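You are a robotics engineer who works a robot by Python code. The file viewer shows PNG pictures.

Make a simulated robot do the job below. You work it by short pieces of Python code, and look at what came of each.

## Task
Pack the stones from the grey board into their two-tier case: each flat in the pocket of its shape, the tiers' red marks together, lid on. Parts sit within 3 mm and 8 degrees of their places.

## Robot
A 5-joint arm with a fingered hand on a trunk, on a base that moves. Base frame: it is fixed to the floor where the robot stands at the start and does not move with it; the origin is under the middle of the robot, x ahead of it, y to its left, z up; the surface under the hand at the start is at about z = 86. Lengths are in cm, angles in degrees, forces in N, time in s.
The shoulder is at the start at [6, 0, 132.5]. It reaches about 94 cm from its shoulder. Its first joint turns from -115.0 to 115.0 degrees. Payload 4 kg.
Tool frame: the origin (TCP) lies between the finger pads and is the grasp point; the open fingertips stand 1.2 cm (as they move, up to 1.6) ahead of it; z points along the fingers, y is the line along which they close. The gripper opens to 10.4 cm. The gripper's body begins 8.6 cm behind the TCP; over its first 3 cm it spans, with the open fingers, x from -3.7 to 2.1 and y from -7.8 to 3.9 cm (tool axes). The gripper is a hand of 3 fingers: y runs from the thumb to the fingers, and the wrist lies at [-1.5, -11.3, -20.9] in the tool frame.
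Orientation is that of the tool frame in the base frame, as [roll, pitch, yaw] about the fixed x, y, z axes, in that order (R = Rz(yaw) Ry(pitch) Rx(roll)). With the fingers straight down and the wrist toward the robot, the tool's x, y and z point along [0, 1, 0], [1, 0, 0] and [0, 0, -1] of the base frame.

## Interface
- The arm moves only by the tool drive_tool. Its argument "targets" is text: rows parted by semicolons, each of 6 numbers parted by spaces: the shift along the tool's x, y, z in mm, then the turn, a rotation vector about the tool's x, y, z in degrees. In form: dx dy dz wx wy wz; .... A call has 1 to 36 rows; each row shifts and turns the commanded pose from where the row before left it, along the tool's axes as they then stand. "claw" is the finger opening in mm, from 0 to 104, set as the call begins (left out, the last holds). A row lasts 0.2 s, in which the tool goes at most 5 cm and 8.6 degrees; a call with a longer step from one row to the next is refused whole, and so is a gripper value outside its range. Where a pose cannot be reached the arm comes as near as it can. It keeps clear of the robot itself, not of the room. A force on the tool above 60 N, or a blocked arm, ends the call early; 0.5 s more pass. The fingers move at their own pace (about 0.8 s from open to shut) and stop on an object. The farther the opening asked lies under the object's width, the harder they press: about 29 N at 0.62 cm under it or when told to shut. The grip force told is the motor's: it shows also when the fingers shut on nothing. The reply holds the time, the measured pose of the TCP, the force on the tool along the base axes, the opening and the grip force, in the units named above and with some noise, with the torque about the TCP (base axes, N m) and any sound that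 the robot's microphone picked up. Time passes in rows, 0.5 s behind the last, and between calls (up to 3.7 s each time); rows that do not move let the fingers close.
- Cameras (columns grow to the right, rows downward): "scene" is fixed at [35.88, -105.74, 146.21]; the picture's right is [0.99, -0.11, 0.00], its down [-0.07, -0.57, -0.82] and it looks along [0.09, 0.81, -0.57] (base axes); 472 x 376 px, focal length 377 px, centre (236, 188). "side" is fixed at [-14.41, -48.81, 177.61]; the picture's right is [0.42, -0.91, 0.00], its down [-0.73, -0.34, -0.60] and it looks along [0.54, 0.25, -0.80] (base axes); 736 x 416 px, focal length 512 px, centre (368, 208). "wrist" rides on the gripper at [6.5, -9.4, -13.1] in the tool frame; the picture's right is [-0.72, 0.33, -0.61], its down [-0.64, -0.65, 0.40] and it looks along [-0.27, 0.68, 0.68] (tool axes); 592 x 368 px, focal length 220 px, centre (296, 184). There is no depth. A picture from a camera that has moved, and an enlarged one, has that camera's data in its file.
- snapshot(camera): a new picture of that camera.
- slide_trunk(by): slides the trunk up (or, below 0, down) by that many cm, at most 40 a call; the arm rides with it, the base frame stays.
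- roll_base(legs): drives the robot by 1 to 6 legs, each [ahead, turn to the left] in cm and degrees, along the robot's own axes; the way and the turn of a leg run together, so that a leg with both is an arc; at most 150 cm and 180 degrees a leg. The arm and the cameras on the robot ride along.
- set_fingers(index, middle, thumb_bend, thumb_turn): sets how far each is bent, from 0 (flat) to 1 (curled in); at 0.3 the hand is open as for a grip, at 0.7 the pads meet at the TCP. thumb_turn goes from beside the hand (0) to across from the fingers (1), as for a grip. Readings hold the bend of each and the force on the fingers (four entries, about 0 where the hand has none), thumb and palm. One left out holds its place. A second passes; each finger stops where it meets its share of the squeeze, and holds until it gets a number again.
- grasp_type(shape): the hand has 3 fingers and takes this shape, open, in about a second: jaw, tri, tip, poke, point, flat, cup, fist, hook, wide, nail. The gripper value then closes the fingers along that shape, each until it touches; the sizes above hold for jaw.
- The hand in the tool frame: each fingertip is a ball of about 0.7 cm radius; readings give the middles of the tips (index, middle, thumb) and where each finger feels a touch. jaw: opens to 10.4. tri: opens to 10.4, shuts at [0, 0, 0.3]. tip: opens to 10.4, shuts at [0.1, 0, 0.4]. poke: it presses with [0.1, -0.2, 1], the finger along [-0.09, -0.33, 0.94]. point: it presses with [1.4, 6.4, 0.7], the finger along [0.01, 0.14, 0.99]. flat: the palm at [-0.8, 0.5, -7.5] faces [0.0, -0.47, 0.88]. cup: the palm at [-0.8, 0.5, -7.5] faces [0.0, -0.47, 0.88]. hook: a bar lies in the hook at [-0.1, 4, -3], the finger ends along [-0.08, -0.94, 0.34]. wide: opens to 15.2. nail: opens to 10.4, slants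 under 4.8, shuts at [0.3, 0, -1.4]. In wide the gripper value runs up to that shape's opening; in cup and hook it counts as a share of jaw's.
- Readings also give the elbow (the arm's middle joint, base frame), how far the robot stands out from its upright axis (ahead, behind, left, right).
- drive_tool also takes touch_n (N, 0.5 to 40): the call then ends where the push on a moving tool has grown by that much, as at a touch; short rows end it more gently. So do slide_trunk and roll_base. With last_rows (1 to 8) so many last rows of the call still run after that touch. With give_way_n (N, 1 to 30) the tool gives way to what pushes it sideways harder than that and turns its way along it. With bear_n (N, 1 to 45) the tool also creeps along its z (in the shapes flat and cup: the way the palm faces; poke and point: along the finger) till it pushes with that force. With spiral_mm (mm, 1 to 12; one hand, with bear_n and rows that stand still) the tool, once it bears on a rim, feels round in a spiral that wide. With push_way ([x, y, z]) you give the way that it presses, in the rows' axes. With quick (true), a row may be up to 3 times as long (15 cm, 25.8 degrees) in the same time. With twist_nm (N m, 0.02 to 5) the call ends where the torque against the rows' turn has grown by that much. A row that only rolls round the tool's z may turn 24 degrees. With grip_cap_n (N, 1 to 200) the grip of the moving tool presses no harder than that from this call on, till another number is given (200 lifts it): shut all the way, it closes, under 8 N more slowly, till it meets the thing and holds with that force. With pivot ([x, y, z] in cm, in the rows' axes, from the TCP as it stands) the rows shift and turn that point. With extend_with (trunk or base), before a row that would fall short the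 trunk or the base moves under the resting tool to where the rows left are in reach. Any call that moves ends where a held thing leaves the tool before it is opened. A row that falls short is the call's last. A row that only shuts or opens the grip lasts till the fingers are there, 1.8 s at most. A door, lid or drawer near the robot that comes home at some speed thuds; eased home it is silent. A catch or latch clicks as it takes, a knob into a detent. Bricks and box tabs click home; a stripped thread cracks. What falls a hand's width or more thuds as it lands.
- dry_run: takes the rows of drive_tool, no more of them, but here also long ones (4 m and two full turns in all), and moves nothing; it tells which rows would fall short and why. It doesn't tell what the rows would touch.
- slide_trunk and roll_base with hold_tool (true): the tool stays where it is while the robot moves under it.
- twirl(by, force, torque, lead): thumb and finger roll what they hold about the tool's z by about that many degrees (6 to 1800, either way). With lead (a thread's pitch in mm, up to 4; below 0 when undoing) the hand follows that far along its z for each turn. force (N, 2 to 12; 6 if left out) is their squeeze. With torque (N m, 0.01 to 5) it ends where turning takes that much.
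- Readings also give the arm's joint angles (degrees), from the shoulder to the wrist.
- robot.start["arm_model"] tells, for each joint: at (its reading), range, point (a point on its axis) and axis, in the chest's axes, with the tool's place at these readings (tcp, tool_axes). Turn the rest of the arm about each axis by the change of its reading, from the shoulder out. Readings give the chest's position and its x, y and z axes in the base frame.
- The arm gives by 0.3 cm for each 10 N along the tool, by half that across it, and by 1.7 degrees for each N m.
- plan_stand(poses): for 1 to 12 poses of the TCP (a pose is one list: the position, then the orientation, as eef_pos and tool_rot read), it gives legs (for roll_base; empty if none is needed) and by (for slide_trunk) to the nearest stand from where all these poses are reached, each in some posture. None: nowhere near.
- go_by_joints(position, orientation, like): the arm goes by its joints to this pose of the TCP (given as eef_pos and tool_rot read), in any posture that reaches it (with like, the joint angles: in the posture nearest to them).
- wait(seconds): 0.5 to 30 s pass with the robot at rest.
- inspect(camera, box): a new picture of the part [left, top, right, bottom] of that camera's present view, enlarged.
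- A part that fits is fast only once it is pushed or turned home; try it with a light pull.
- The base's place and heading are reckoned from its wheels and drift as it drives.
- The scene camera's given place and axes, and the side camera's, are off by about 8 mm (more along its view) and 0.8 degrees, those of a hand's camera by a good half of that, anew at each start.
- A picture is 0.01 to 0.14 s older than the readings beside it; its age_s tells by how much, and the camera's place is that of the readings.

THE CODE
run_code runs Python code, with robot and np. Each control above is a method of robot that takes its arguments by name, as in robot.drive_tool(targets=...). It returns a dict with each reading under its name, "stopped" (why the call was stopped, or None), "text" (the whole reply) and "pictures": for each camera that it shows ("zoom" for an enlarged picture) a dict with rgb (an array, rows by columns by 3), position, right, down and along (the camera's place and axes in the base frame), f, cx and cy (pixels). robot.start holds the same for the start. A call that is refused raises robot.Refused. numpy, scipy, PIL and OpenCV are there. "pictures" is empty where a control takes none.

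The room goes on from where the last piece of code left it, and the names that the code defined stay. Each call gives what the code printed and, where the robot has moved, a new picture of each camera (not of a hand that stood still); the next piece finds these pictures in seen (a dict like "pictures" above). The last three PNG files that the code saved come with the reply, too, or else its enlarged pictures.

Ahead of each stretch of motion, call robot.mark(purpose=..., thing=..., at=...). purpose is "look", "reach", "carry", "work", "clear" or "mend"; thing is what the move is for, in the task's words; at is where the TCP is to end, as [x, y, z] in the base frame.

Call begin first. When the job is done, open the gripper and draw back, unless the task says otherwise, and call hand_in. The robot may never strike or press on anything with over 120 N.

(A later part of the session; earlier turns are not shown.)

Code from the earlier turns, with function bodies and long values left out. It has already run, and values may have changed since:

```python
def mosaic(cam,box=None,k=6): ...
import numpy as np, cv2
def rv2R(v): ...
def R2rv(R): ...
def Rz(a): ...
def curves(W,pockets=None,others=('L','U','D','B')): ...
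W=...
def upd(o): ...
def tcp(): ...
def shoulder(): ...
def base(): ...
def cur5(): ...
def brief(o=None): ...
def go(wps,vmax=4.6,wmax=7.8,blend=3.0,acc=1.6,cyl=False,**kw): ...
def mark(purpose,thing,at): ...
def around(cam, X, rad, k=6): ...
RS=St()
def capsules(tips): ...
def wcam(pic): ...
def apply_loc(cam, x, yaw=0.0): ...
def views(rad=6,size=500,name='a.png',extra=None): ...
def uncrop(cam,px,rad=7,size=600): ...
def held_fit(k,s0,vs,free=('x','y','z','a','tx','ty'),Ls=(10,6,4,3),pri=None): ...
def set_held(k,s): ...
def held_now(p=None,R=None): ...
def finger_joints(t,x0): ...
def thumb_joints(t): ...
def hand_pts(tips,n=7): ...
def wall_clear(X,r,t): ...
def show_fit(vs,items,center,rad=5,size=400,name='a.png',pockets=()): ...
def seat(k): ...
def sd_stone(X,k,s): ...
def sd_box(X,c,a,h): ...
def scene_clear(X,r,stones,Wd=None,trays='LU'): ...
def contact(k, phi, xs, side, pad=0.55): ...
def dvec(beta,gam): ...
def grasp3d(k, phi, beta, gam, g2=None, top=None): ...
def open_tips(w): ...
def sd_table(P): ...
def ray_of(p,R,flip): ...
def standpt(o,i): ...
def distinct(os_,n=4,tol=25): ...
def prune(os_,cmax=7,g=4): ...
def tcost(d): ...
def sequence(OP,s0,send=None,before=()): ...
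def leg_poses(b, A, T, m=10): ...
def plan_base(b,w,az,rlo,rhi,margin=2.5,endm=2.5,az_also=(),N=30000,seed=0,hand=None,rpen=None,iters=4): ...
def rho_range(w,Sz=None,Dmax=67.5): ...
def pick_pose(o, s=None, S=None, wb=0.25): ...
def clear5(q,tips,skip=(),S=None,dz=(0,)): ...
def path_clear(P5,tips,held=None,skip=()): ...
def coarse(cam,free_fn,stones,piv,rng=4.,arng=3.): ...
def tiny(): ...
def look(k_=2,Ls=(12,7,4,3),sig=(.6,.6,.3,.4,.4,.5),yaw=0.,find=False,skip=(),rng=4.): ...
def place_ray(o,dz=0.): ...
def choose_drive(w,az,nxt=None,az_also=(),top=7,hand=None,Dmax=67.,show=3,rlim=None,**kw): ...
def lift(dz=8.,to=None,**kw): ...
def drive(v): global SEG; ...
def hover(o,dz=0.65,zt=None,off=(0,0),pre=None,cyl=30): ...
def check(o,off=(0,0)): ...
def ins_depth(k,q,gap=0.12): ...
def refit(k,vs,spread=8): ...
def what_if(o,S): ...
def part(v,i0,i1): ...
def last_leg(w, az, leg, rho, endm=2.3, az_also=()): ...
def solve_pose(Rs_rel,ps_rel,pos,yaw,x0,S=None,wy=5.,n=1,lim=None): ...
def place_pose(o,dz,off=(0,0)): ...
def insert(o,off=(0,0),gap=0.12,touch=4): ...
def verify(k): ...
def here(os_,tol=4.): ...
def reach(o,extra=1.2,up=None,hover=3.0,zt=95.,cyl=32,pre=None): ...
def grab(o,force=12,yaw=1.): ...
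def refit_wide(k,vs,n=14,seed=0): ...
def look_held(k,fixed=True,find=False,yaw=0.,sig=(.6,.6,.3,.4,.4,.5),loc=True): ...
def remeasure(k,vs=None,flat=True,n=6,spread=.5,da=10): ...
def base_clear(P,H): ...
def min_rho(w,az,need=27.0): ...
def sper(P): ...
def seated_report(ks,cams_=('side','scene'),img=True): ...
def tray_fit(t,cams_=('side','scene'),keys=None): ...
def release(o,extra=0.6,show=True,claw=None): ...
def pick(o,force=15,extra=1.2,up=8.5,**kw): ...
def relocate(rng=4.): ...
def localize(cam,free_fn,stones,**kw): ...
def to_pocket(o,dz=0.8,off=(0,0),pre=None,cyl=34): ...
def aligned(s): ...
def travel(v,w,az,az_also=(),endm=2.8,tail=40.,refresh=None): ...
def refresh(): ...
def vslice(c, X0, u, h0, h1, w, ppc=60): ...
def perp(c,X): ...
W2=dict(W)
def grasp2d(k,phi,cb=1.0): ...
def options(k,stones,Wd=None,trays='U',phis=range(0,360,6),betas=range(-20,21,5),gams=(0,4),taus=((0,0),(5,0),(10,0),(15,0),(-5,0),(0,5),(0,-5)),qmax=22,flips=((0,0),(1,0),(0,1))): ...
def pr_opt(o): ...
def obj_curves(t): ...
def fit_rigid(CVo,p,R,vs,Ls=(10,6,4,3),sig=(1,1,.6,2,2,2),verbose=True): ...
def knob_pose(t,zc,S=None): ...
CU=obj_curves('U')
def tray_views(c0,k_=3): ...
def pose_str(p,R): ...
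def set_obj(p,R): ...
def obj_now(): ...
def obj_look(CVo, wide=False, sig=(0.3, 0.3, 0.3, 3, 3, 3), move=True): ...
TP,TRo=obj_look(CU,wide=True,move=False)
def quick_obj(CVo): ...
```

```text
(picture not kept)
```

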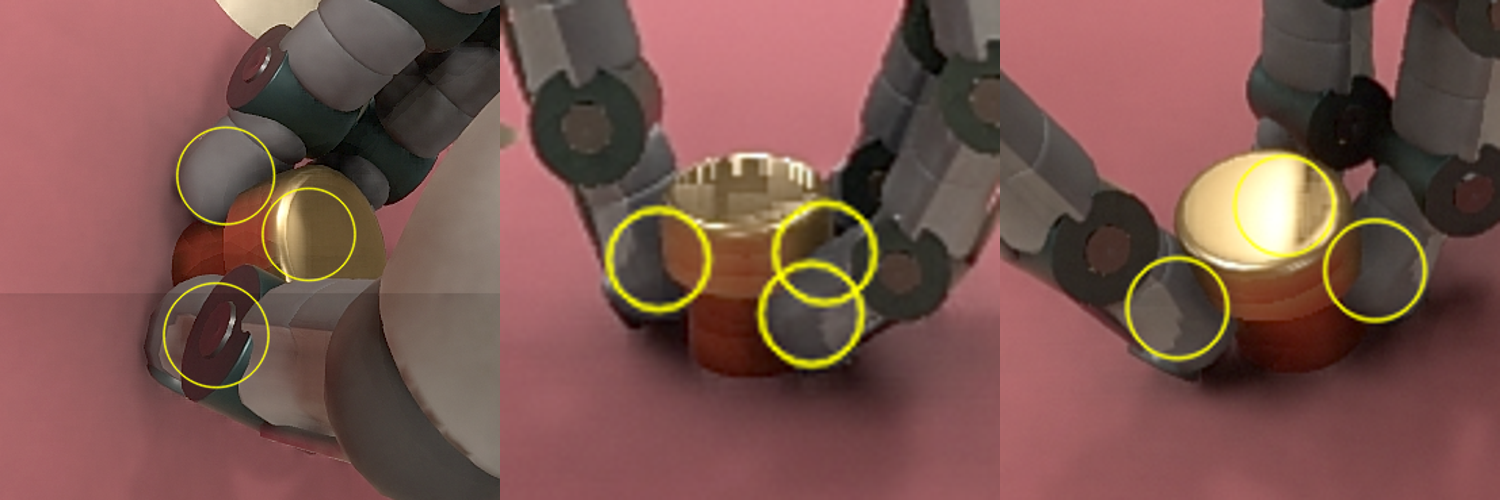

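```python
tiny(); c=cur5(); p,R=obj_now(); kn=p+R@[0,0,-2.2]; q=c.copy(); q[:2]+=np.array([W['Ux'],W['Uy']+.3])-kn[:2]; q[2]=89.15
mark('mend','upper tier',q)
r=go([q+[0,0,3,0,0],q],vmax=1.3,acc=.6,blend=1.,hold=1); brief(); print(RS.tips.tolist(),r.get('mean force'))
vs=tray_views(TP); best=None
for a in (0,-4,-8,4):
    t=fit_rigid(CU,np.array([W['Ux'],W['Uy'],W['Uz']]),Rz(W['Ua']+a),vs,Ls=(22,14,8,5,3),sig=(1,1,.6,2,2,4),verbose=False)
    if best is None or t[2]>best[2]: best=t
TP,TRo=best[:2]; print(pose_str(TP,TRo),best[2])
```

```text
t 236.1 stop: None | tcp [47.07 32.01 89.11] th,r [37.3 -0.3] yaw_y -21.6 F [0.5, 0.4, -5.5] w 1.18 grip 21.4 ff [13.7, 14.2, 0.0, 0.1, 26.3, 0.0] base [ 1.4 42.8 45. ] Sz 119.9
[[0.73, 0.92, 0.28], [-0.98, 1.2, 0.36], [0.15, -1.3, 0.32]] None
p [47.02 31.53 91.15] tilt [ 0.39 -0.03] yaw-to-lower -8.07 1580.7199999999998
at 236 s; pictures: scene, wrist, side, z.png
```

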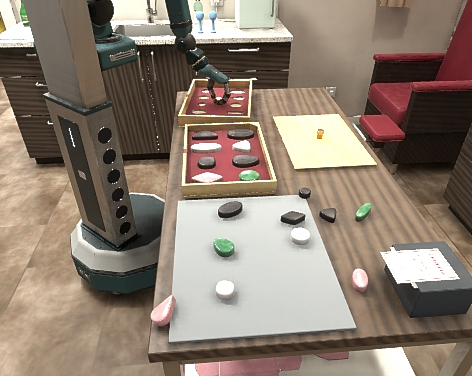

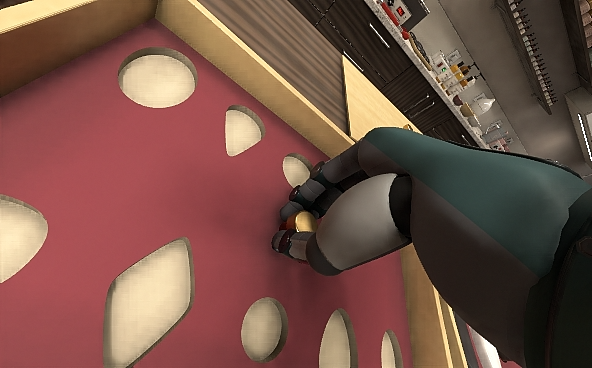

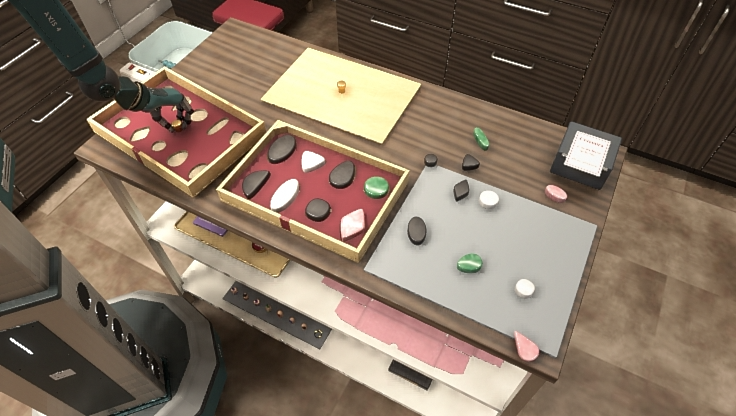

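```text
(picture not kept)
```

```python
tiny(); go([cur5()-[0,0,.15,0,0]],vmax=.2,acc=.2)
upd(robot.drive_tool(targets='0 0 0 0 0 0',claw=30)); RS.claw=30; brief()
TP,TRo,_=fit_rigid(CU,TP-[0,0,.1],TRo,tray_views(TP),Ls=(14,8,5,3)); print(pose_str(TP,TRo))
W['Ux'],W['Uy']=TP[:2]; W['Ua']=np.degrees(np.arctan2(TRo[1,0],TRo[0,0]))
RS.quiet=False; look(yaw=1.); RS.quiet=True
q=knob_pose('U',W['Uin']+1.08); print((q-cur5()).round(2)); go([q],vmax=.4,acc=.4)
r=upd(robot.drive_tool(targets='; '.join(['0 0 0 0 0 0']*5),claw=10,grip_cap_n=14)); RS.claw=10; brief(); print(RS.tips.tolist(),r.get('touch'),r.get('mean force'),r['bend'])
set_obj(TP,TRo); quick_obj(CU)
```

```text
t 238.6 stop: None | tcp [47.13 32.01 89.  ] th,r [37.1 -0. ] yaw_y -21.8 F [-0.5, -0.1, 0.4] w 3.18 grip 0.1 ff [0.3, 0.0, 0.0, 0.0, 0.2, 0.0] base [ 1.3 42.8 45. ] Sz 119.9
rigid [-0.02  0.1  -0.03 -0.46  0.1  -0.05] [(813, 0.99), (806, 0.94)]
p [47.   31.62 91.02] tilt [-0.08  0.04] yaw-to-lower -8.12
loc [ 0.04  0.01  0.07  0.01  0.03 -0.06] sd [0. 0. 0.] n 576 inl 0.97 {'Urin': 0.4}
[-0.09 -0.21  0.22 -0.1   0.03]
t 242.2 stop: None | tcp [47.14 31.79 89.33] th,r [36.9 -0.4] yaw_y -21.9 F [0.8, 0.4, 0.4] w 1.52 grip 10.0 ff [7.0, 4.9, 0.1, 0.1, 7.6, 0.1] base [ 1.4 42.9 45. ] Sz 119.9
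[[0.6, 1.22, 0.26], [-1.15, 1.31, 0.28], [0.16, -1.48, 0.13]] [[0.39, 0.94, -0.03], [-0.74, 0.98, 0.13], [-0.04, -1.1, -0.14]] [0.08, 0.07, -0.03] [0.67, 0.66, 0.63, 1.0]
in-hand change [ 0.57 -0.24  0.16] [-7.35  2.72 -5.42]
t 242.2 p [47.07 31.4  91.21] tilt [ 0.27 -0.68] yaw-to-lower -8.16 547 [7.0, 4.9, 0.1, 0.1, 7.6, 0.1] [ 0.6  -1.15  0.16]
at 242 s; pictures: scene, wrist, side, z.png
```

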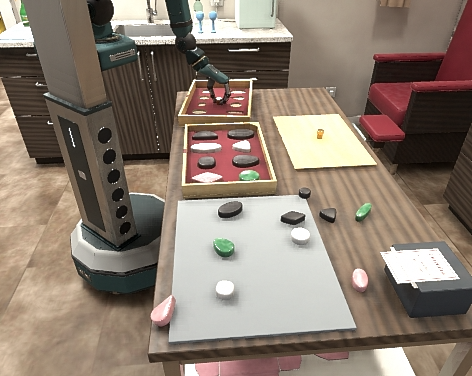

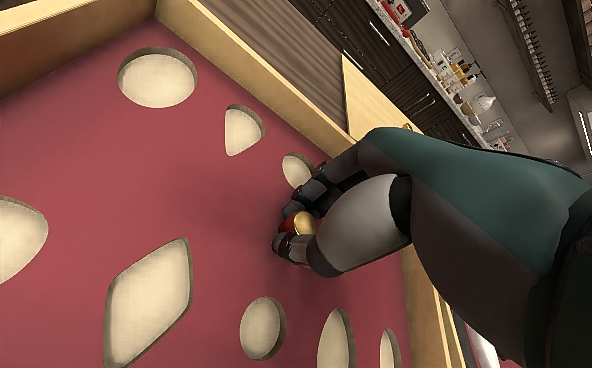

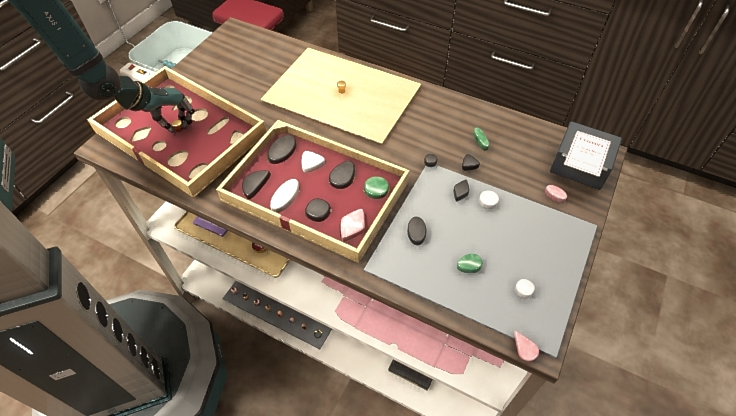

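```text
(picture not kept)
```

```python
tiny(); mark('carry','upper tier',[W['Lx'],W['Ly'],W['Uin']+4.9])
r=go([cur5()+[0,0,1.4,0,0]],vmax=.5,acc=.3,hold=1); brief(); print(RS.tips.tolist(),r.get('touch')); quick_obj(CU)
for i in range(4): upd(robot.wait(seconds=0.8)); quick_obj(CU)
print(RS.tips.tolist(),RS.o.get('touch'),RS.o['grip_force'],RS.o['gripper_width'],RS.o['mean force'])
```

```text
t 244.2 stop: None | tcp [47.2  31.9  90.66] th,r [36.9 -0.2] yaw_y -21.9 F [-0.5, -1.1, -5.3] w 1.2 grip 12.1 ff [8.1, 6.6, 0.0, 0.0, 12.4, 0.0] base [ 1.4 42.8 45. ] Sz 119.9
[[0.62, 1.0, 0.31], [-1.15, 1.19, 0.4], [0.1, -1.35, 0.22]] [[0.34, 0.95, -0.03], [-0.79, 1.03, 0.67], [-0.09, -1.08, -0.05]]
t 244.2 p [47.12 31.17 92.52] tilt [ 5.39 -0.54] yaw-to-lower -7.85 535 [8.1, 6.6, 0.0, 0.0, 12.4, 0.0] [ 0.62 -1.15  0.1 ]
t 245.0 p [46.9  31.11 92.71] tilt [ 5.31 -0.91] yaw-to-lower -10.88 534 [5.0, 4.3, 0.0, 0.1, 6.9, 0.1] [ 0.62 -1.15  0.01]
t 245.8 p [46.91 31.1  92.68] tilt [ 5.36 -0.8 ] yaw-to-lower -12.15 540 [3.8, 4.9, 0.0, 0.1, 5.9, 0.0] [ 0.54 -1.15  0.14]
t 246.6 p [46.88 31.07 92.71] tilt [ 5.33 -0.91] yaw-to-lower -11.06 532 [3.5, 5.3, 0.1, 0.0, 6.3, 0.0] [ 0.56 -1.    0.02]
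t 247.4 p [46.86 30.99 92.7 ] tilt [ 5.44 -0.8 ] yaw-to-lower -13.34 531 [4.3, 5.2, 0.1, 0.1, 7.5, 0.0] [ 0.59 -1.12  0.01]
[[0.59, 0.91, 0.26], [-1.12, 1.09, 0.38], [0.01, -1.24, 0.35]] [[0.22, 0.77, -0.1], [-0.9, 1.01, 0.23], [-0.06, -1.06, -0.11]] 7.6 1.07 [0.05, -0.09, -5.99]
at 247 s; pictures: scene, wrist, side, z.png
```

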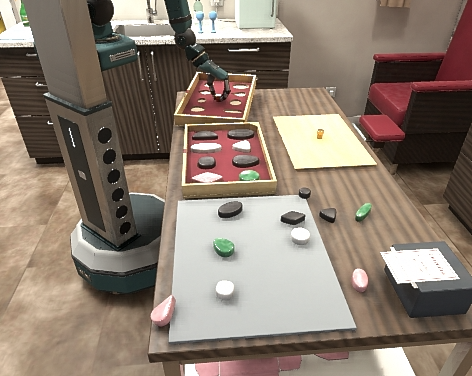

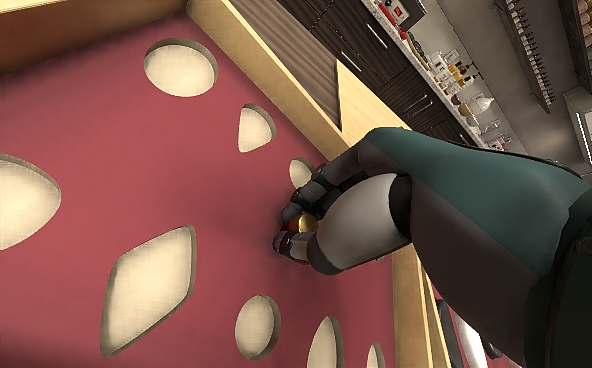

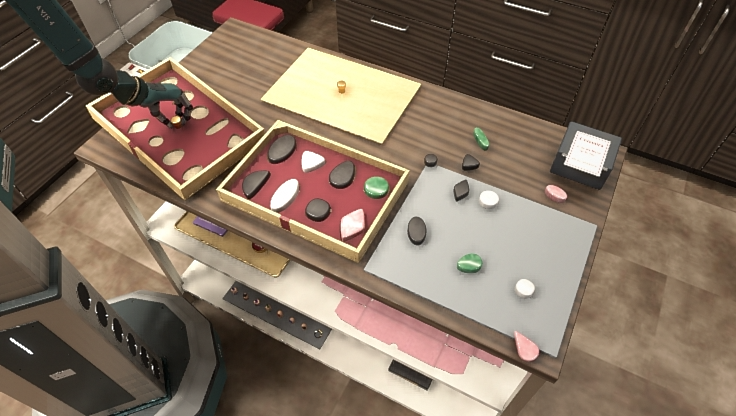

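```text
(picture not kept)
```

```python
import inspect as _i
from PIL import Image
print(RS.o['text'])
print(cur5(), shoulder(), base())
p,R=obj_now(); print(pose_str(p,R)); print(RS.obj)
print({k:(round(v,2) if isinstance(v,(int,float)) else v) for k,v in W.items()})
print({k:(round(v,2) if isinstance(v,(int,float)) else v) for k,v in W2.items()})
for c in ['scene','side','wrist']:
    im=robot.snapshot(camera=c)['pictures'][c]['rgb']
    Image.fromarray(im).resize((im.shape[1]*2,im.shape[0]*2),Image.LANCZOS).save(f'/tmp/v_{c}.png')
```

```text
time_s: 247.4
eef_pos: [47.26, 24.64, 90.77]
tool_rot: [-179.9, 0.0, 62.5]
contact_force: [0.5, -0.2, -5.4]
mean force: [0.05, -0.09, -5.99]
moment: [0.02, 0.0, 0.0]
gripper_width: 1.07
grip_force: 7.6
shape: jaw
bend: [0.69, 0.66, 0.65, 1.0]
finger forces: [4.3, 5.2, 0.1, 0.1, 7.5, 0.0]
fingertips: [[0.59, 0.91, 0.26], [-1.12, 1.09, 0.38], [0.01, -1.24, 0.35]]
touch: [[0.22, 0.77, -0.1], [-0.9, 1.01, 0.23], [-0.06, -1.06, -0.11]]
joint angles: [67.1, 34.6, 0.0, 134.4, 0.0, -26.0, -0.2]
elbow: [27.45, 33.33, 145.42]
trunk travel left (down, up): [-71.2, 27.8]
robot x, y, heading: [3.06, 40.14, 39.5]
stands out: [28.6, 28.6, 32.6, 45.7]
chest position: [2.92, 40.07, 119.88]
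chest axes: [[0.7735, 0.6338, -0.0002], [-0.6338, 0.7735, 0.0004], [0.0004, -0.0002, 1.0]]
[47.04 31.86 90.88 36.9  -0.32] [  5.65  47.08 120.  ] [ 1.4  42.86 44.97]
p [46.86 30.99 92.7 ] tilt [ 5.44 -0.8 ] yaw-to-lower -13.34
{'p': array([-0.88,  0.15, -1.82]), 'R': array([[ 0.11,  0.99, -0.09],
       [ 0.99, -0.11,  0.01],
       [-0.  , -0.1 , -1.  ]])}
{'Lx': np.float64(45.53), 'Ly': np.float64(-7.44), 'La': np.float64(-2.38), 'Lz': np.float64(90.23), 'Lin': np.float64(87.96), 'Ux': np.float64(47.0), 'Uy': np.float64(31.62), 'Ua': np.float64(-10.5), 'Uz': np.float64(91.02), 'Uin': np.float64(87.83), 'hx': np.float64(12.23), 'hy': np.float64(17.7), 'wall': np.float64(0.78), 'Lr0': np.float64(5.74), 'Lr1': np.float64(-5.71), 'Lp': np.float64(8.46), 'Ur0': np.float64(6.55), 'Ur1': np.float64(-6.5), 'Up': np.float64(6.77), 'Ly0': np.float64(-0.02), 'Uy0': np.float64(0.01), 'sc': 1.0, 'Dx': np.float64(77.44), 'Dy': np.float64(1.99), 'Da': np.float64(-1.58), 'Dz': np.float64(87.01), 'Dhx': np.float64(12.31), 'Dhy': np.float64(17.7), 'Bx': np.float64(46.85), 'By': np.float64(-46.84), 'Ba': np.float64(-2.37), 'Bz': np.float64(86.8), 'Bhx': np.float64(16.4), 'Bhy': np.float64(19.87)}
{'Lx': np.float64(45.53), 'Ly': np.float64(-7.44), 'La': np.float64(-2.38), 'Lz': np.float64(90.23), 'Lin': np.float64(87.96), 'Ux': np.float64(45.53), 'Uy': np.float64(-7.44), 'Ua': np.float64(-2.38), 'Uz': np.float64(94.52), 'Uin': np.float64(91.33), 'hx': np.float64(12.23), 'hy': np.float64(17.7), 'wall': np.float64(0.78), 'Lr0': np.float64(5.74), 'Lr1': np.float64(-5.71), 'Lp': np.float64(8.46), 'Ur0': np.float64(6.55), 'Ur1': np.float64(-6.5), 'Up': np.float64(6.77), 'Ly0': np.float64(-0.02), 'Uy0': np.float64(0.01), 'sc': 1.0, 'Dx': np.float64(77.44), 'Dy': np.float64(1.99), 'Da': np.float64(-1.58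), 'Dz': np.float64(87.01), 'Dhx': np.float64(12.31), 'Dhy': np.float64(17.7), 'Bx': np.float64(46.85), 'By': np.float64(-46.84), 'Ba': np.float64(-2.37), 'Bz': np.float64(86.8), 'Bhx': np.float64(16.4), 'Bhy': np.float64(19.87)}
at 247 s; pictures: v_scene.png, v_side.png, v_wrist.png
```

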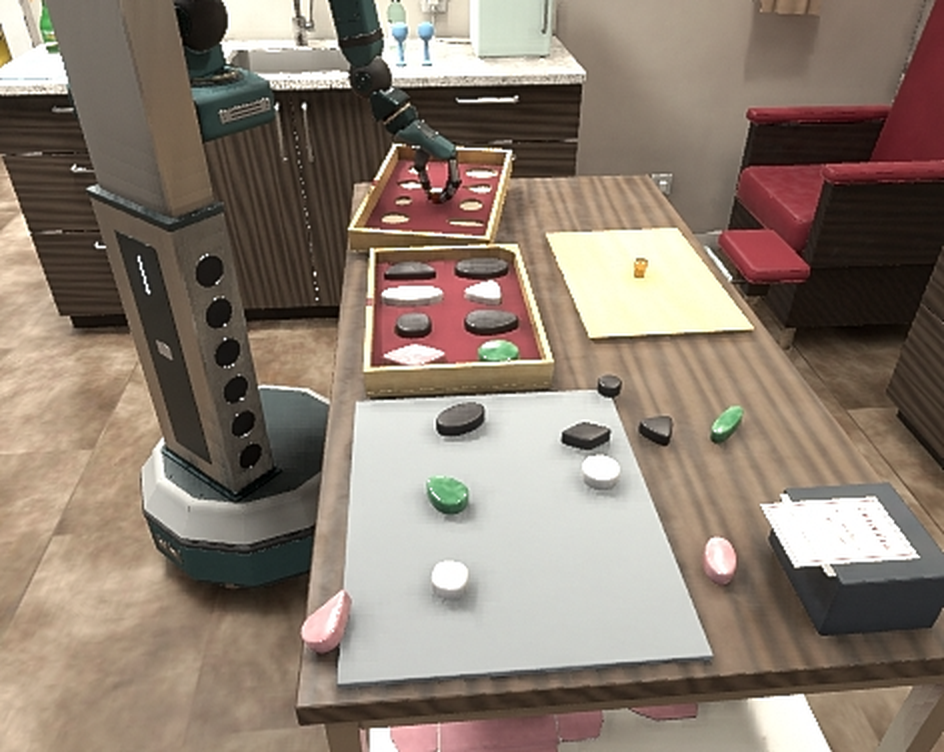

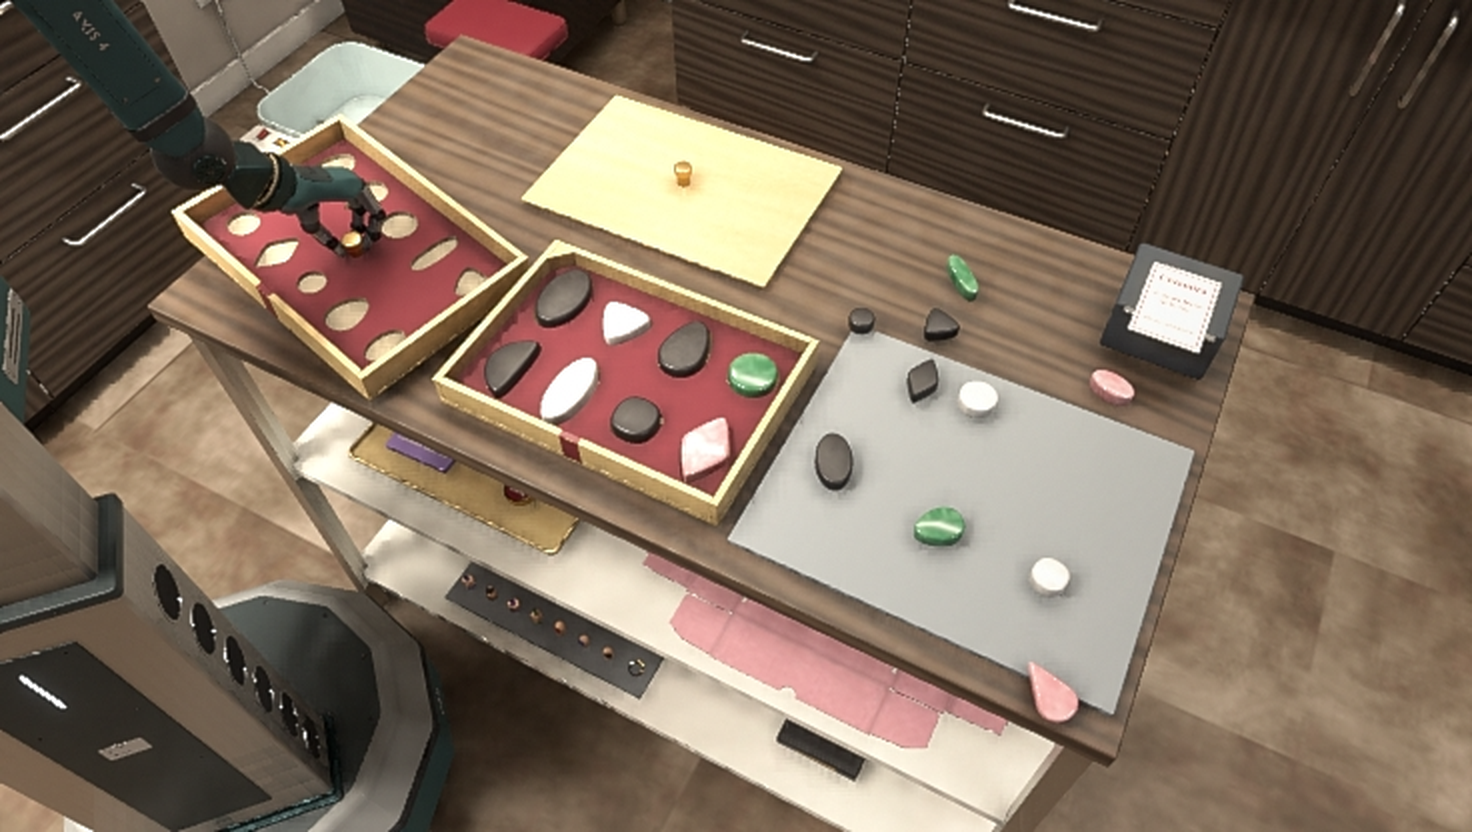

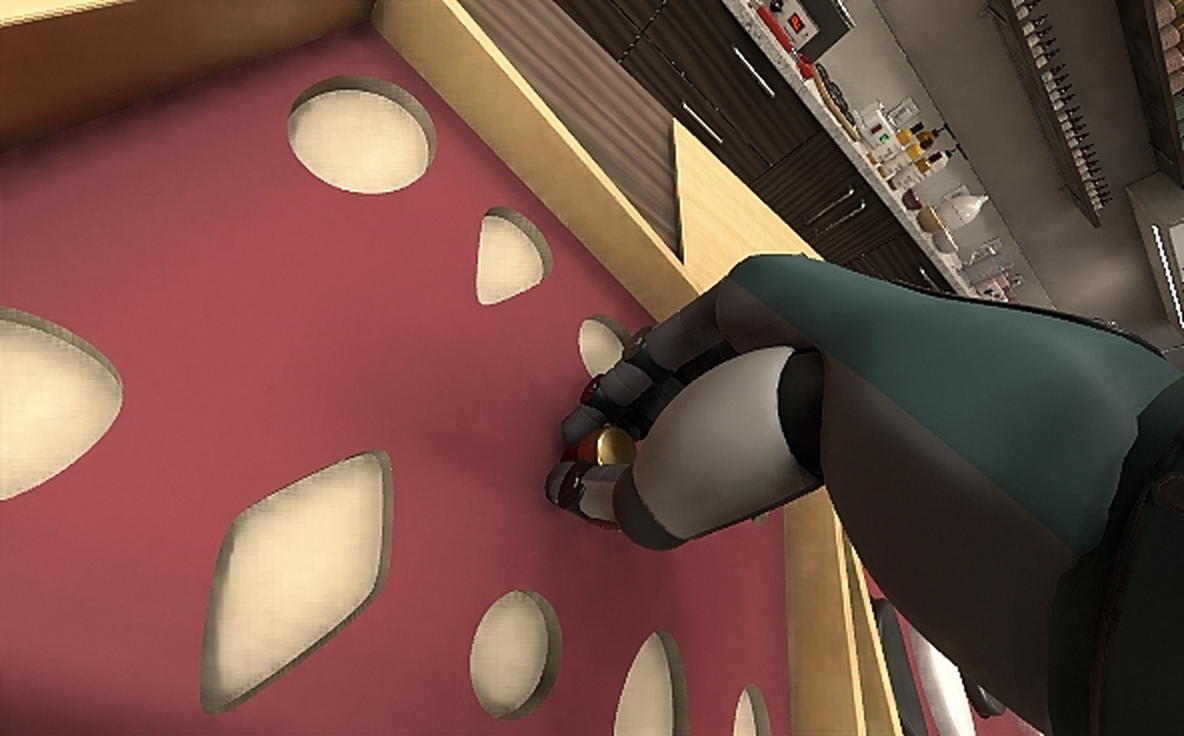

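```python
import types
have=[];miss=[]
for n,f in list(globals().items()):
    if isinstance(f,types.FunctionType):
        try: _i.getsource(f); have.append(n)
        except Exception: miss.append(f"{n}{_i.signature(f)}")
print(have); print('\n'.join(miss))
```

```text
['zoom', 'mosaic', 'least_squares', 'unpack', 'res', 'topimg', 'fit_pocket', 'pocket_pose', 'pocket_curve', 'rect_curve', 'curves', 'measure', 'stone_R', 'stone_X', 'draw_stones', 'fit_stone', 'wcam', 'tri', 'onplane', 'finger_joints', 'thumb_joints', 'localize', 'crop_tips', 'apply_loc', 'views', 'uncrop', 'held_fit', 'set_held', 'held_now', 'look_held', 'hand_pts', 'wall_clear', 'show_fit', 'seat', 'min_rho', 'sper', 'prune', 'tcost', 'sequence', 'base_clear', 'solve_pose', 'reach', 'grab', 'relocate', 'place_pose', 'ins_depth', 'insert', 'release', 'verify', 'refit', 'what_if', 'part', 'last_leg', 'here', 'refit_wide', 'remeasure', 'seated_report', 'tray_fit', 'pick', '_loc', 'to_pocket', 'aligned', 'travel', 'refresh', 'vslice', 'perp', 'tray_views', 'pose_str', 'set_obj', 'obj_now', 'obj_look', 'quick_obj']
rpy2R(r)
R2rpy(R)
rv2R(v)
R2rv(R)
Rz(a)
wrap(a, m=360.0)
ortho(R)
rect(cx, cy, a, hx, hy, z)
redness(rgb)
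profiles(cam, img, uv, n, L, step=0.5, wid=1.5)
peak(t, g, prior=None)
edge_red(cam, G, uv, n, L, prior=None)
edge_any(cam, uv, n, L, prior=None, sig=2.0)
inimg(cam, uv, m=6)
curve_normals(cam, P, T, N)
inset(O, c)
stone_mesh(O, c, h, rho, dome=0.0)
silhouette(cam, X, n=72)
sil_res(cam, X, uv, n)
Rloc(th, r)
poseR(p, th, r, S)
th_r(R, p, S)
joints(p, th, r, S, head)
d2thr(d, flip)
rows_text(poses, p0, R0)
tips_of(txt)
upd(o)
toW(p)
toR(p)
tcp()
shoulder()
base()
cur5()
brief(o=None)
make_path(wps, vmax=4.6, wmax=7.8, blend=3.0, acc=1.6, cyl=False)
run_path(P5, dry=True, hold=0, **kw)
go(wps, vmax=4.6, wmax=7.8, blend=3.0, acc=1.6, cyl=False, **kw)
mark(purpose, thing, at)
around(cam, X, rad, k=6)
capsules(tips)
hand_free(cam, p, R, tips, grow=0.25, extra=None)
ff(P)
sd_stone(X, k, s)
sd_box(X, c, a, h)
scene_clear(X, r, stones, Wd=None, trays='LU')
contact(k, phi, xs, side, pad=0.55)
grasp2d(k, phi, cb=1.0)
dvec(beta, gam)
grasp3d(k, phi, beta, gam, g2=None, top=None)
open_tips(w)
sd_table(P)
ray_of(p, R, flip)
options(k, stones, Wd=None, trays='U', phis=range(0, 360, 6), betas=range(-20, 21, 5), gams=(0, 4), taus=((0, 0), (5, 0), (10, 0), (15, 0), (-5, 0), (0, 5), (0, -5)), qmax=22, flips=((0, 0), (1, 0), (0, 1)))
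standpt(o, i)
pr_opt(o)
distinct(os_, n=4, tol=25)
leg_poses(b, A, T, m=10)
plan_base(b, w, az, rlo, rhi, margin=2.5, endm=2.5, az_also=(), N=30000, seed=0, hand=None, rpen=None, iters=4)
rho_range(w, Sz=None, Dmax=67.5)
pick_pose(o, s=None, S=None, wb=0.25)
clear5(q, tips, skip=(), S=None, dz=(0,))
path_clear(P5, tips, held=None, skip=())
coarse(cam, free_fn, stones, piv, rng=4.0, arng=3.0)
tiny()
look(k_=2, Ls=(12, 7, 4, 3), sig=(0.6, 0.6, 0.3, 0.4, 0.4, 0.5), yaw=0.0, find=False, skip=(), rng=4.0)
place_ray(o, dz=0.0)
choose_drive(w, az, nxt=None, az_also=(), top=7, hand=None, Dmax=67.0, show=3, rlim=None, **kw)
drive(v)
lift(dz=8.0, to=None, **kw)
hover(o, dz=0.65, zt=None, off=(0, 0), pre=None, cyl=30)
check(o, off=(0, 0))
obj_curves(t)
fit_rigid(CVo, p, R, vs, Ls=(10, 6, 4, 3), sig=(1, 1, 0.6, 2, 2, 2), verbose=True)
knob_pose(t, zc, S=None)
f(t, zc, S=None)
at 247 s; pictures: none, as the robot has not moved
```

```python
import dis
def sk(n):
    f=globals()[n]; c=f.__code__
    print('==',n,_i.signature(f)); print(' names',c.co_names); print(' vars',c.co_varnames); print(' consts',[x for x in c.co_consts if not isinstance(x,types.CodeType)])
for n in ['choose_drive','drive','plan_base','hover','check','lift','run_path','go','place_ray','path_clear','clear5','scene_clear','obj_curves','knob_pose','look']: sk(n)
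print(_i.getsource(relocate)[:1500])
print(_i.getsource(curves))
```

```text
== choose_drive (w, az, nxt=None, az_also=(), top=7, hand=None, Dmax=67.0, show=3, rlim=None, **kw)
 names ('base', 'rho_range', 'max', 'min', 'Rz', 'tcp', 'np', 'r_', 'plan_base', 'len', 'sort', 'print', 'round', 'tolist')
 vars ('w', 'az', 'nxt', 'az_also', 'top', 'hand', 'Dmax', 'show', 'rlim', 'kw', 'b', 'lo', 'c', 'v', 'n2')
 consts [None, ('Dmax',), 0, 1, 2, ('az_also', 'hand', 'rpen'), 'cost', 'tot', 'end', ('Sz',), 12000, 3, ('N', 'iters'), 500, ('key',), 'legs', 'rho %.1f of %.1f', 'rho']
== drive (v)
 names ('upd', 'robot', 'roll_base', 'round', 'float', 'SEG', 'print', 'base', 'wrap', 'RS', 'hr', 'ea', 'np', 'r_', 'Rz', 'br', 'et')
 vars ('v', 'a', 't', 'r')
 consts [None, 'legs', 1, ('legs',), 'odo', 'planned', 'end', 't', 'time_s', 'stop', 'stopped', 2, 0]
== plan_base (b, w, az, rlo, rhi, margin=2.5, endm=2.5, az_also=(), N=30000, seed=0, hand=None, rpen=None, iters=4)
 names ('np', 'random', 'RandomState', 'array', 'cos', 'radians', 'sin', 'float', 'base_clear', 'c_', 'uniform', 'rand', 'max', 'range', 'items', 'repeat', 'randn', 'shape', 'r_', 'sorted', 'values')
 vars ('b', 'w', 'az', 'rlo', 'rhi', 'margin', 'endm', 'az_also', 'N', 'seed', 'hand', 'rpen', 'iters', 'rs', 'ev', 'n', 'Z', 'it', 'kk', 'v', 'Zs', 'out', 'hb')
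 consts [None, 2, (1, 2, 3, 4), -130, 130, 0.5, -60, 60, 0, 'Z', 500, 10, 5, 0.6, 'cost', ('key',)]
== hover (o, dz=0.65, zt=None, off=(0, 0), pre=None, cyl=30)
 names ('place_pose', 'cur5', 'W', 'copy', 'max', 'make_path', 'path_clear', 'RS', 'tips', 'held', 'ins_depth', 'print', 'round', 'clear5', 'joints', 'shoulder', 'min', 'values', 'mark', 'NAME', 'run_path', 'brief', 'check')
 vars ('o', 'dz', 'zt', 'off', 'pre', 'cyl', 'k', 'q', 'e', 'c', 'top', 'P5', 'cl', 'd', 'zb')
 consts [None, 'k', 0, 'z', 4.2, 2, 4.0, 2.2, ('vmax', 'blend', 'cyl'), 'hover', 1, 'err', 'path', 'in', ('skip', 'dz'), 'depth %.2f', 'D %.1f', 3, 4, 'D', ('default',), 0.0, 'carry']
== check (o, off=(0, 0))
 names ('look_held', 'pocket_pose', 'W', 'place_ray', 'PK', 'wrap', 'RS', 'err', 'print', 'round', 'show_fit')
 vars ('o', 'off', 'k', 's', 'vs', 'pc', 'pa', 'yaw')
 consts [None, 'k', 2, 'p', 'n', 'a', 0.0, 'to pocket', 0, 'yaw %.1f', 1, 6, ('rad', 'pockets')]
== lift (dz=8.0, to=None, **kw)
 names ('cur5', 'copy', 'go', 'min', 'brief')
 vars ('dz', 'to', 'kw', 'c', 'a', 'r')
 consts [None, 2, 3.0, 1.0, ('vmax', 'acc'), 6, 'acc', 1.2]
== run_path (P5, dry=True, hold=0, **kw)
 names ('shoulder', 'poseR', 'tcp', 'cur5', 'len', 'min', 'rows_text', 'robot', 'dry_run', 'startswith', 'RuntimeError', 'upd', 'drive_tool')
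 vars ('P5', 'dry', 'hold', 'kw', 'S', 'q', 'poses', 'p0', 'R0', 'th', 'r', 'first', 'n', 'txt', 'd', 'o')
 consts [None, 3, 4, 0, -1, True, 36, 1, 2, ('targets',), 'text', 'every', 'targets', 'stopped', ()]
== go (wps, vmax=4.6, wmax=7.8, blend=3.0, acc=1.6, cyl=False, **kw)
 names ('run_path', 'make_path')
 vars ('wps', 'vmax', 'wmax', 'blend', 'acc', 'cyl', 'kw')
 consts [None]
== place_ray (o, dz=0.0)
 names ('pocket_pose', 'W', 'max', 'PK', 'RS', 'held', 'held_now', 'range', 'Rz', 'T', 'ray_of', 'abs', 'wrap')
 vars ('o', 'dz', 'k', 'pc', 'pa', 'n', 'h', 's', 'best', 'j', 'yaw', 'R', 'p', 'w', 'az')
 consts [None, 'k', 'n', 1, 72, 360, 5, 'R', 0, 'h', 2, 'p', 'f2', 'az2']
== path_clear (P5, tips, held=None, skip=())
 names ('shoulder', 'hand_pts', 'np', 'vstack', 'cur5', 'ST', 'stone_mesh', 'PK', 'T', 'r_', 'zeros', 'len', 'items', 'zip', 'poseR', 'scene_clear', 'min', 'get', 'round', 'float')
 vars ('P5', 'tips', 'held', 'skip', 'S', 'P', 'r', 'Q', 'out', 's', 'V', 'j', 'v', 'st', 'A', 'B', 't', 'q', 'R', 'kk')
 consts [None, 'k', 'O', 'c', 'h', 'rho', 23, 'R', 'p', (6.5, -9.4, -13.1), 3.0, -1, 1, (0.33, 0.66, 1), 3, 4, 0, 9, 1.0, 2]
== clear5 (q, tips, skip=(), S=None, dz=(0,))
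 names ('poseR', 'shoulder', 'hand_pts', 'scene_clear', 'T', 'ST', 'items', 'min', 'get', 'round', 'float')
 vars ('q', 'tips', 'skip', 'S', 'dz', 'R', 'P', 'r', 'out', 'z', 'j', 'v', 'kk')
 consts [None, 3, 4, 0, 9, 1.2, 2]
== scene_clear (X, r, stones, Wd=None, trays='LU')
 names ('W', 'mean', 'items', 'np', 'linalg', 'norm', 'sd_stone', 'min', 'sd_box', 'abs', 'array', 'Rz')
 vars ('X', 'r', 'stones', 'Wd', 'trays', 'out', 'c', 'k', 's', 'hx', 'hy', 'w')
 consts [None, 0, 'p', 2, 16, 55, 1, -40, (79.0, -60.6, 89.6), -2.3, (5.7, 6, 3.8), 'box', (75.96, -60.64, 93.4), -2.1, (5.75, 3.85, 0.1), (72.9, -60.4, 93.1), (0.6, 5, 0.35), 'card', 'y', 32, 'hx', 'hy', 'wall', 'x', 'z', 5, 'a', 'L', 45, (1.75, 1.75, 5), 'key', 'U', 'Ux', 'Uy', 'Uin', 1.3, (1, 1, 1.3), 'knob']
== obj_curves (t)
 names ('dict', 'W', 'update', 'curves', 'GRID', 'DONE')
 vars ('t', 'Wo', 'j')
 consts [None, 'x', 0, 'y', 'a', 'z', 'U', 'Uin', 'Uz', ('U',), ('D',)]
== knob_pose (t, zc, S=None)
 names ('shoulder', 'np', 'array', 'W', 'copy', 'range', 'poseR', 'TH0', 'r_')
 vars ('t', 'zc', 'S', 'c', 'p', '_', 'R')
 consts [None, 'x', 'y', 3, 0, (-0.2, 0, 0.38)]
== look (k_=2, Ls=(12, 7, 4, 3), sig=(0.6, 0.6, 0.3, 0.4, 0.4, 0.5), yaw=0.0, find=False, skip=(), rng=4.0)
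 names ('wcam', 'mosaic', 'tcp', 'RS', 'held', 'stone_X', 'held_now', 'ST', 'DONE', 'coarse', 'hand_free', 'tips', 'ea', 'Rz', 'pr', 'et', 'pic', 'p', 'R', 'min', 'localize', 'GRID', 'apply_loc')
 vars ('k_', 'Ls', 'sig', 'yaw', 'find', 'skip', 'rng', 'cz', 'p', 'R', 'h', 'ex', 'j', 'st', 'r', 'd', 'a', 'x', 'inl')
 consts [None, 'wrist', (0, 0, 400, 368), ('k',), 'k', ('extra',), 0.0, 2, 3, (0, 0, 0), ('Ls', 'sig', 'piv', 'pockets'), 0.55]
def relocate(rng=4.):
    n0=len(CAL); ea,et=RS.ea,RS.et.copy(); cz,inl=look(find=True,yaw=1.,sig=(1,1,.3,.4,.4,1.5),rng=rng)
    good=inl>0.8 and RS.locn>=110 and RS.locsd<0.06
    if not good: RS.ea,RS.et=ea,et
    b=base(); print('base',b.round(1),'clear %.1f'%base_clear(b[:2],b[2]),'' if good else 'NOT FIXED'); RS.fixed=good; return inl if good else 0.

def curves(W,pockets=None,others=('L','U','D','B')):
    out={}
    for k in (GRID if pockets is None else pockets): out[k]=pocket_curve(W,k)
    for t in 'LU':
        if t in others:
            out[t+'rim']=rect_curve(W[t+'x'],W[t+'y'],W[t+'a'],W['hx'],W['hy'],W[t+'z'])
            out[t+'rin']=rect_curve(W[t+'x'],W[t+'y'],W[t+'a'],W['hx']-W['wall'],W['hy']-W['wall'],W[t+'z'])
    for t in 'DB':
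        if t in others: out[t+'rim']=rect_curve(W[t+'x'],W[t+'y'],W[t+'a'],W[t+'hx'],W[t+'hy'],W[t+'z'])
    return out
at 247 s; pictures: none, as the robot has not moved
```

```python
tiny()
mark('carry','upper tier',[45.6,-7.3,93.0])
r=upd(robot.set_fingers(index=0.685,middle=0.69,thumb_bend=0.67)); brief()
print(r['bend'],r['grip_force'],r['fingertips'],r['touch'])
quick_obj(CU)
tiny()
```

```text
t 248.7 stop: None | tcp [47.04 31.86 90.88] th,r [36.9 -0.3] yaw_y -21.9 F [-0.2, -0.4, -4.8] w 1.12 grip 8.2 ff [2.2, 6.1, 0.0, 0.1, 7.4, 0.0] base [ 1.4 42.9 45. ] Sz 119.9
[0.68, 0.64, 0.67, 1.0] 8.2 [[0.74, 0.97, 0.43], [-0.99, 1.18, 0.54], [-0.1, -1.49, 0.38]] [[0.33, 0.72, 0.07], [-0.9, 0.99, 0.27], [-0.22, -1.1, 0.02]]
t 248.7 p [46.8  31.06 92.43] tilt [ 4.48 -0.47] yaw-to-lower -9.02 528 [2.2, 6.1, 0.0, 0.1, 7.4, 0.0] [ 0.74 -0.99 -0.1 ]
at 249 s; pictures: scene, wrist, side, z.png
```

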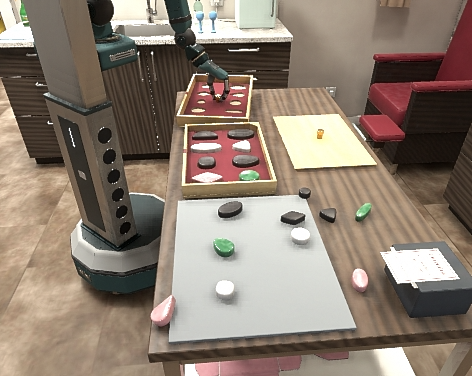

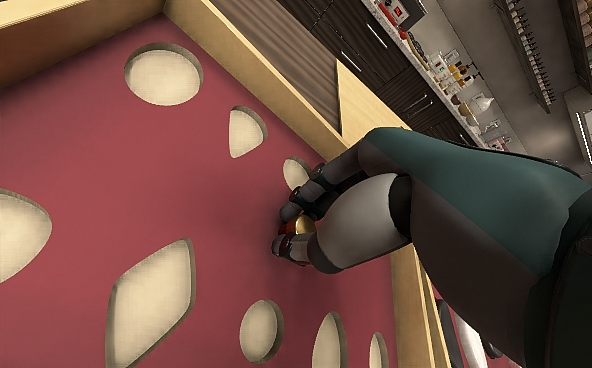

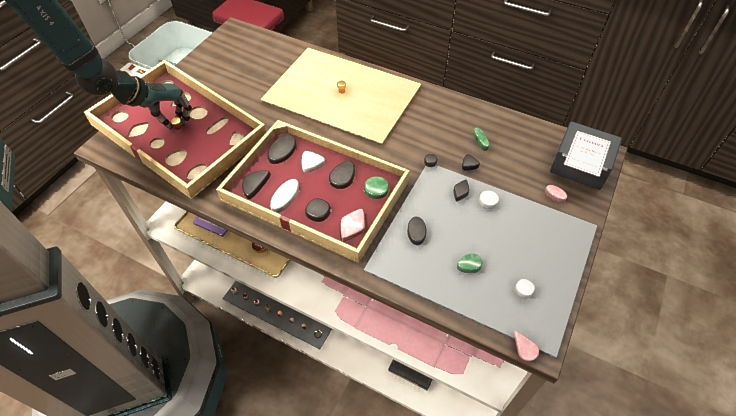

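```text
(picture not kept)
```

```python
tiny()
r=upd(robot.drive_tool(targets='0 0 0 0 0 0',grip_cap_n=22)); brief(); print(r['bend'],r['fingertips']); quick_obj(CU)
r=upd(robot.set_fingers(middle=0.71,thumb_bend=0.71)); brief()
print(r['bend'],r['grip_force'],r['fingertips'],r['touch'])
quick_obj(CU)
r=upd(robot.wait(seconds=1.0)); brief(); print(r['bend'],r['fingertips']); quick_obj(CU)
tiny()
```

```text
t 250.1 stop: None | tcp [47.04 32.03 90.7 ] th,r [36.9 -0.1] yaw_y -21.9 F [-0.1, 0.7, -5.6] w 0.95 grip 4.8 ff [0.3, 5.9, 0.0, 0.0, 3.8, 0.0] base [ 1.4 42.9 45. ] Sz 119.9
[0.71, 0.65, 0.63, 1.0] [[0.55, 0.52, 0.14], [-1.0, 1.11, 0.64], [-0.19, -1.72, 0.31]]
t 250.1 p [46.26 31.06 92.04] tilt [ 1.43 -2.99] yaw-to-lower -10.22 526 [0.3, 5.9, 0.0, 0.0, 3.8, 0.0] [ 0.55 -1.   -0.19]
t 251.3 stop: None | tcp [47.12 31.94 90.82] th,r [37.1 -0.1] yaw_y -22.0 F [2.3, 1.0, -0.8] w 0.19 grip 1.6 ff [0.1, 2.4, 0.0, 0.0, 0.1, 0.0] base [ 1.4 42.9 45. ] Sz 119.9
[0.68, 0.72, 0.71, 1.0] 1.6 [[0.57, 1.02, 0.37], [-1.15, 0.41, 0.09], [-0.11, -0.49, 0.17]] [None, [-1.55, -0.02, 0.73], None]
t 251.3 p [45.45 30.51 91.95] tilt [ 1.84 -8.22] yaw-to-lower -7.37 105 [0.1, 2.4, 0.0, 0.0, 0.1, 0.0] [ 0.57 -1.15 -0.11]
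t 252.4 stop: None | tcp [47.07 31.89 90.78] th,r [37.1 -0.2] yaw_y -22.0 F [2.5, -0.4, -0.3] w 0.23 grip 1.6 ff [0.0, 2.6, 0.1, 0.1, 0.0, 0.0] base [ 1.4 42.9 45. ] Sz 119.9
[0.68, 0.72, 0.71, 1.0] [[0.57, 1.02, 0.37], [-1.18, 0.34, -0.03], [-0.16, -0.55, 0.2]]
t 252.4 p [44.83 30.23 91.75] tilt [-0.34 -7.51] yaw-to-lower -11.11 218 [0.0, 2.6, 0.1, 0.1, 0.0, 0.0] [ 0.57 -1.18 -0.16]
at 252 s; pictures: scene, wrist, side, z.png
```

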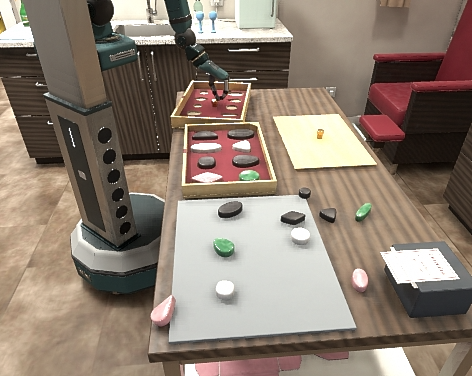

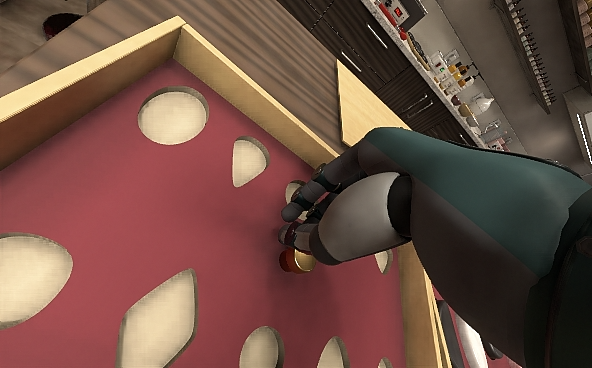

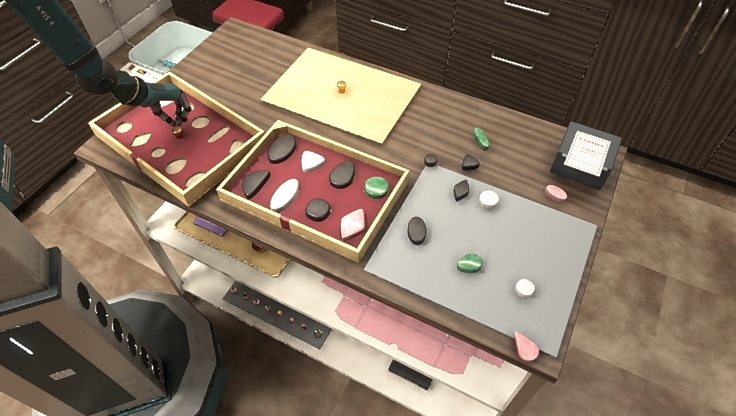

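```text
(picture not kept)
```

```python
tiny()
print(RS.o['text'])
best=None
c0=np.array([46.0,30.5,91.02]); vs=tray_views(c0)
for a in (-8,-11,-14,-17):
  for d in ([0,0],[-1,0],[0,-1],[-1,-1]):
    t=fit_rigid(CU,c0+[d[0],d[1],0],Rz(W['La']+a),vs,Ls=(22,14,8,5,3),sig=(1,1,.1,.3,.3,3),verbose=False)
    if best is None or t[2]>best[2]: best=t
pw,Rw,sc=fit_rigid(CU,best[0],best[1],vs,Ls=(4,3)); print(pose_str(pw,Rw),sc)
W.update(Ux=pw[0],Uy=pw[1],Ua=np.degrees(np.arctan2(Rw[1,0],Rw[0,0])))
Wx=tray_fit('U'); W.update(Wx); Wl=tray_fit('L')
print(W['Ux'],W['Uy'],W['Ua'])
Uc=np.array([[sx*W['hx'],sy*W['hy'],0] for sx in (-1,1) for sy in (-1,1)])@Rz(W['Ua']).T+[W['Ux'],W['Uy'],0]
print(((Uc-[W['Lx'],W['Ly'],0])@Rz(W['La'])).round(2))
Image.fromarray(vs[0].rgb).save('a.png')
tiny()
```

```text
time_s: 252.4
eef_pos: [47.29, 24.67, 90.67]
tool_rot: [179.9, 0.0, 62.4]
contact_force: [2.5, -0.4, -0.3]
mean force: [2.33, 0.31, 0.27]
moment: [0.0, -0.05, 0.03]
gripper_width: 0.23
grip_force: 1.6
shape: fingers
bend: [0.68, 0.72, 0.71, 1.0]
finger forces: [0.0, 2.6, 0.1, 0.1, 0.0, 0.0]
fingertips: [[0.57, 1.02, 0.37], [-1.18, 0.34, -0.03], [-0.16, -0.55, 0.2]]
touch: [-, [-1.57, -0.09, 0.57], -]
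joint angles: [67.0, 34.7, 0.0, 134.3, 0.0, -26.1, -0.2]
elbow: [27.47, 33.5, 145.38]
trunk travel left (down, up): [-71.2, 27.8]
robot x, y, heading: [3.06, 40.14, 39.5]
stands out: [28.6, 28.6, 32.6, 45.3]
chest position: [2.91, 40.09, 119.88]
chest axes: [[0.7735, 0.6338, -0.0002], [-0.6338, 0.7735, 0.0002], [0.0003, 0.0, 1.0]]
rigid [-0. -0.  0. -0.  0. -0.] [(860, 0.98), (875, 0.95)]
p [45.33 30.14 91.02] tilt [-0.07  0.05] yaw-to-lower -11.09 1674.05
tray U {'Ux': 0.01, 'Uy': 0.02, 'Ua': 0.01} inl 0.88
tray L {'Lx': -0.0, 'Ly': 0.01, 'La': 0.03} inl 0.98
45.33190355820484 30.158154303739966 -13.462194310890034
[[-17.16  22.54   0.  ]
 [-10.35  57.28   0.  ]
 [  6.84  17.84   0.  ]
 [ 13.65  52.58   0.  ]]
at 252 s; pictures: a.png, z.png
```

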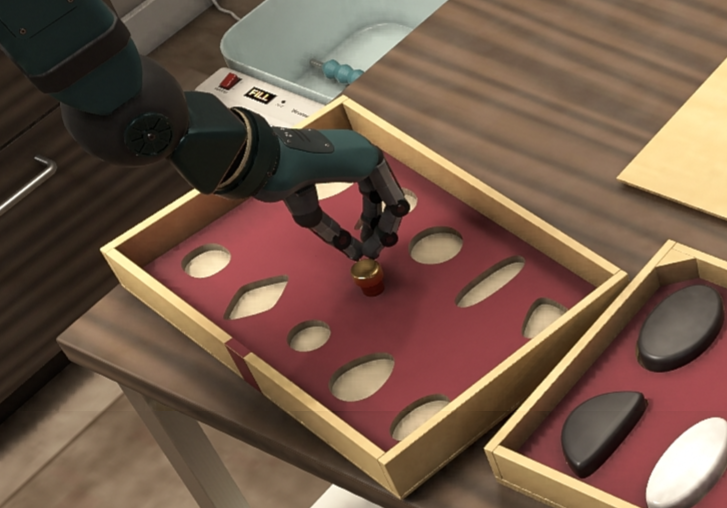

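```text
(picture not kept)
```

```python
tiny()
RS.obj=None
cz,inl=look(yaw=1.); print(inl, tcp()[0].round(2))
kc=np.array([W['Ux'],W['Uy'],89.2])
cw_=wcam(robot.snapshot(camera='wrist')['pictures']['wrist']); uv=cw_.proj(kc)
vs=[wcam(mosaic('wrist',[uv[0]-45,uv[1]-45,uv[0]+45,uv[1]+45],k=6)),around('side',kc,3.5),around('scene',kc,3.5)]
ims=[]
t_=np.linspace(0,2*np.pi,24,endpoint=False)
for cam in vs:
    uv=cam.proj(kc); sc=3.0*cam.f/((kc-cam.p)@cam.R[:,2]); size=500
    M=np.array([[size/(2*sc),0,size/2-uv[0]*size/(2*sc)],[0,size/(2*sc),size/2-uv[1]*size/(2*sc)]])
    im=cv2.warpAffine(cam.rgb,M,(size,size),flags=cv2.INTER_CUBIC)
    for z,rr,col in ((87.83,.875,(0,255,255)),(89.7,1.15,(0,255,0))):
        for P in cam.proj(np.c_[kc[0]+rr*np.cos(t_),kc[1]+rr*np.sin(t_),np.full(24,z)]): cv2.circle(im,tuple((M@[P[0],P[1],1]).round().astype(int)),1,col,-1)
    p,R=tcp()
    for T in RS.tips:
        P=cam.proj(p+R@T); cv2.circle(im,tuple((M@[P[0],P[1],1]).round().astype(int)),3,(255,0,255),-1)
    ims.append(im)
Image.fromarray(np.hstack(ims)).save('a.png')
tiny()
```

```text
0.9735349716446124 [47.11 31.89 90.69]
at 252 s; pictures: a.png, z.png
```

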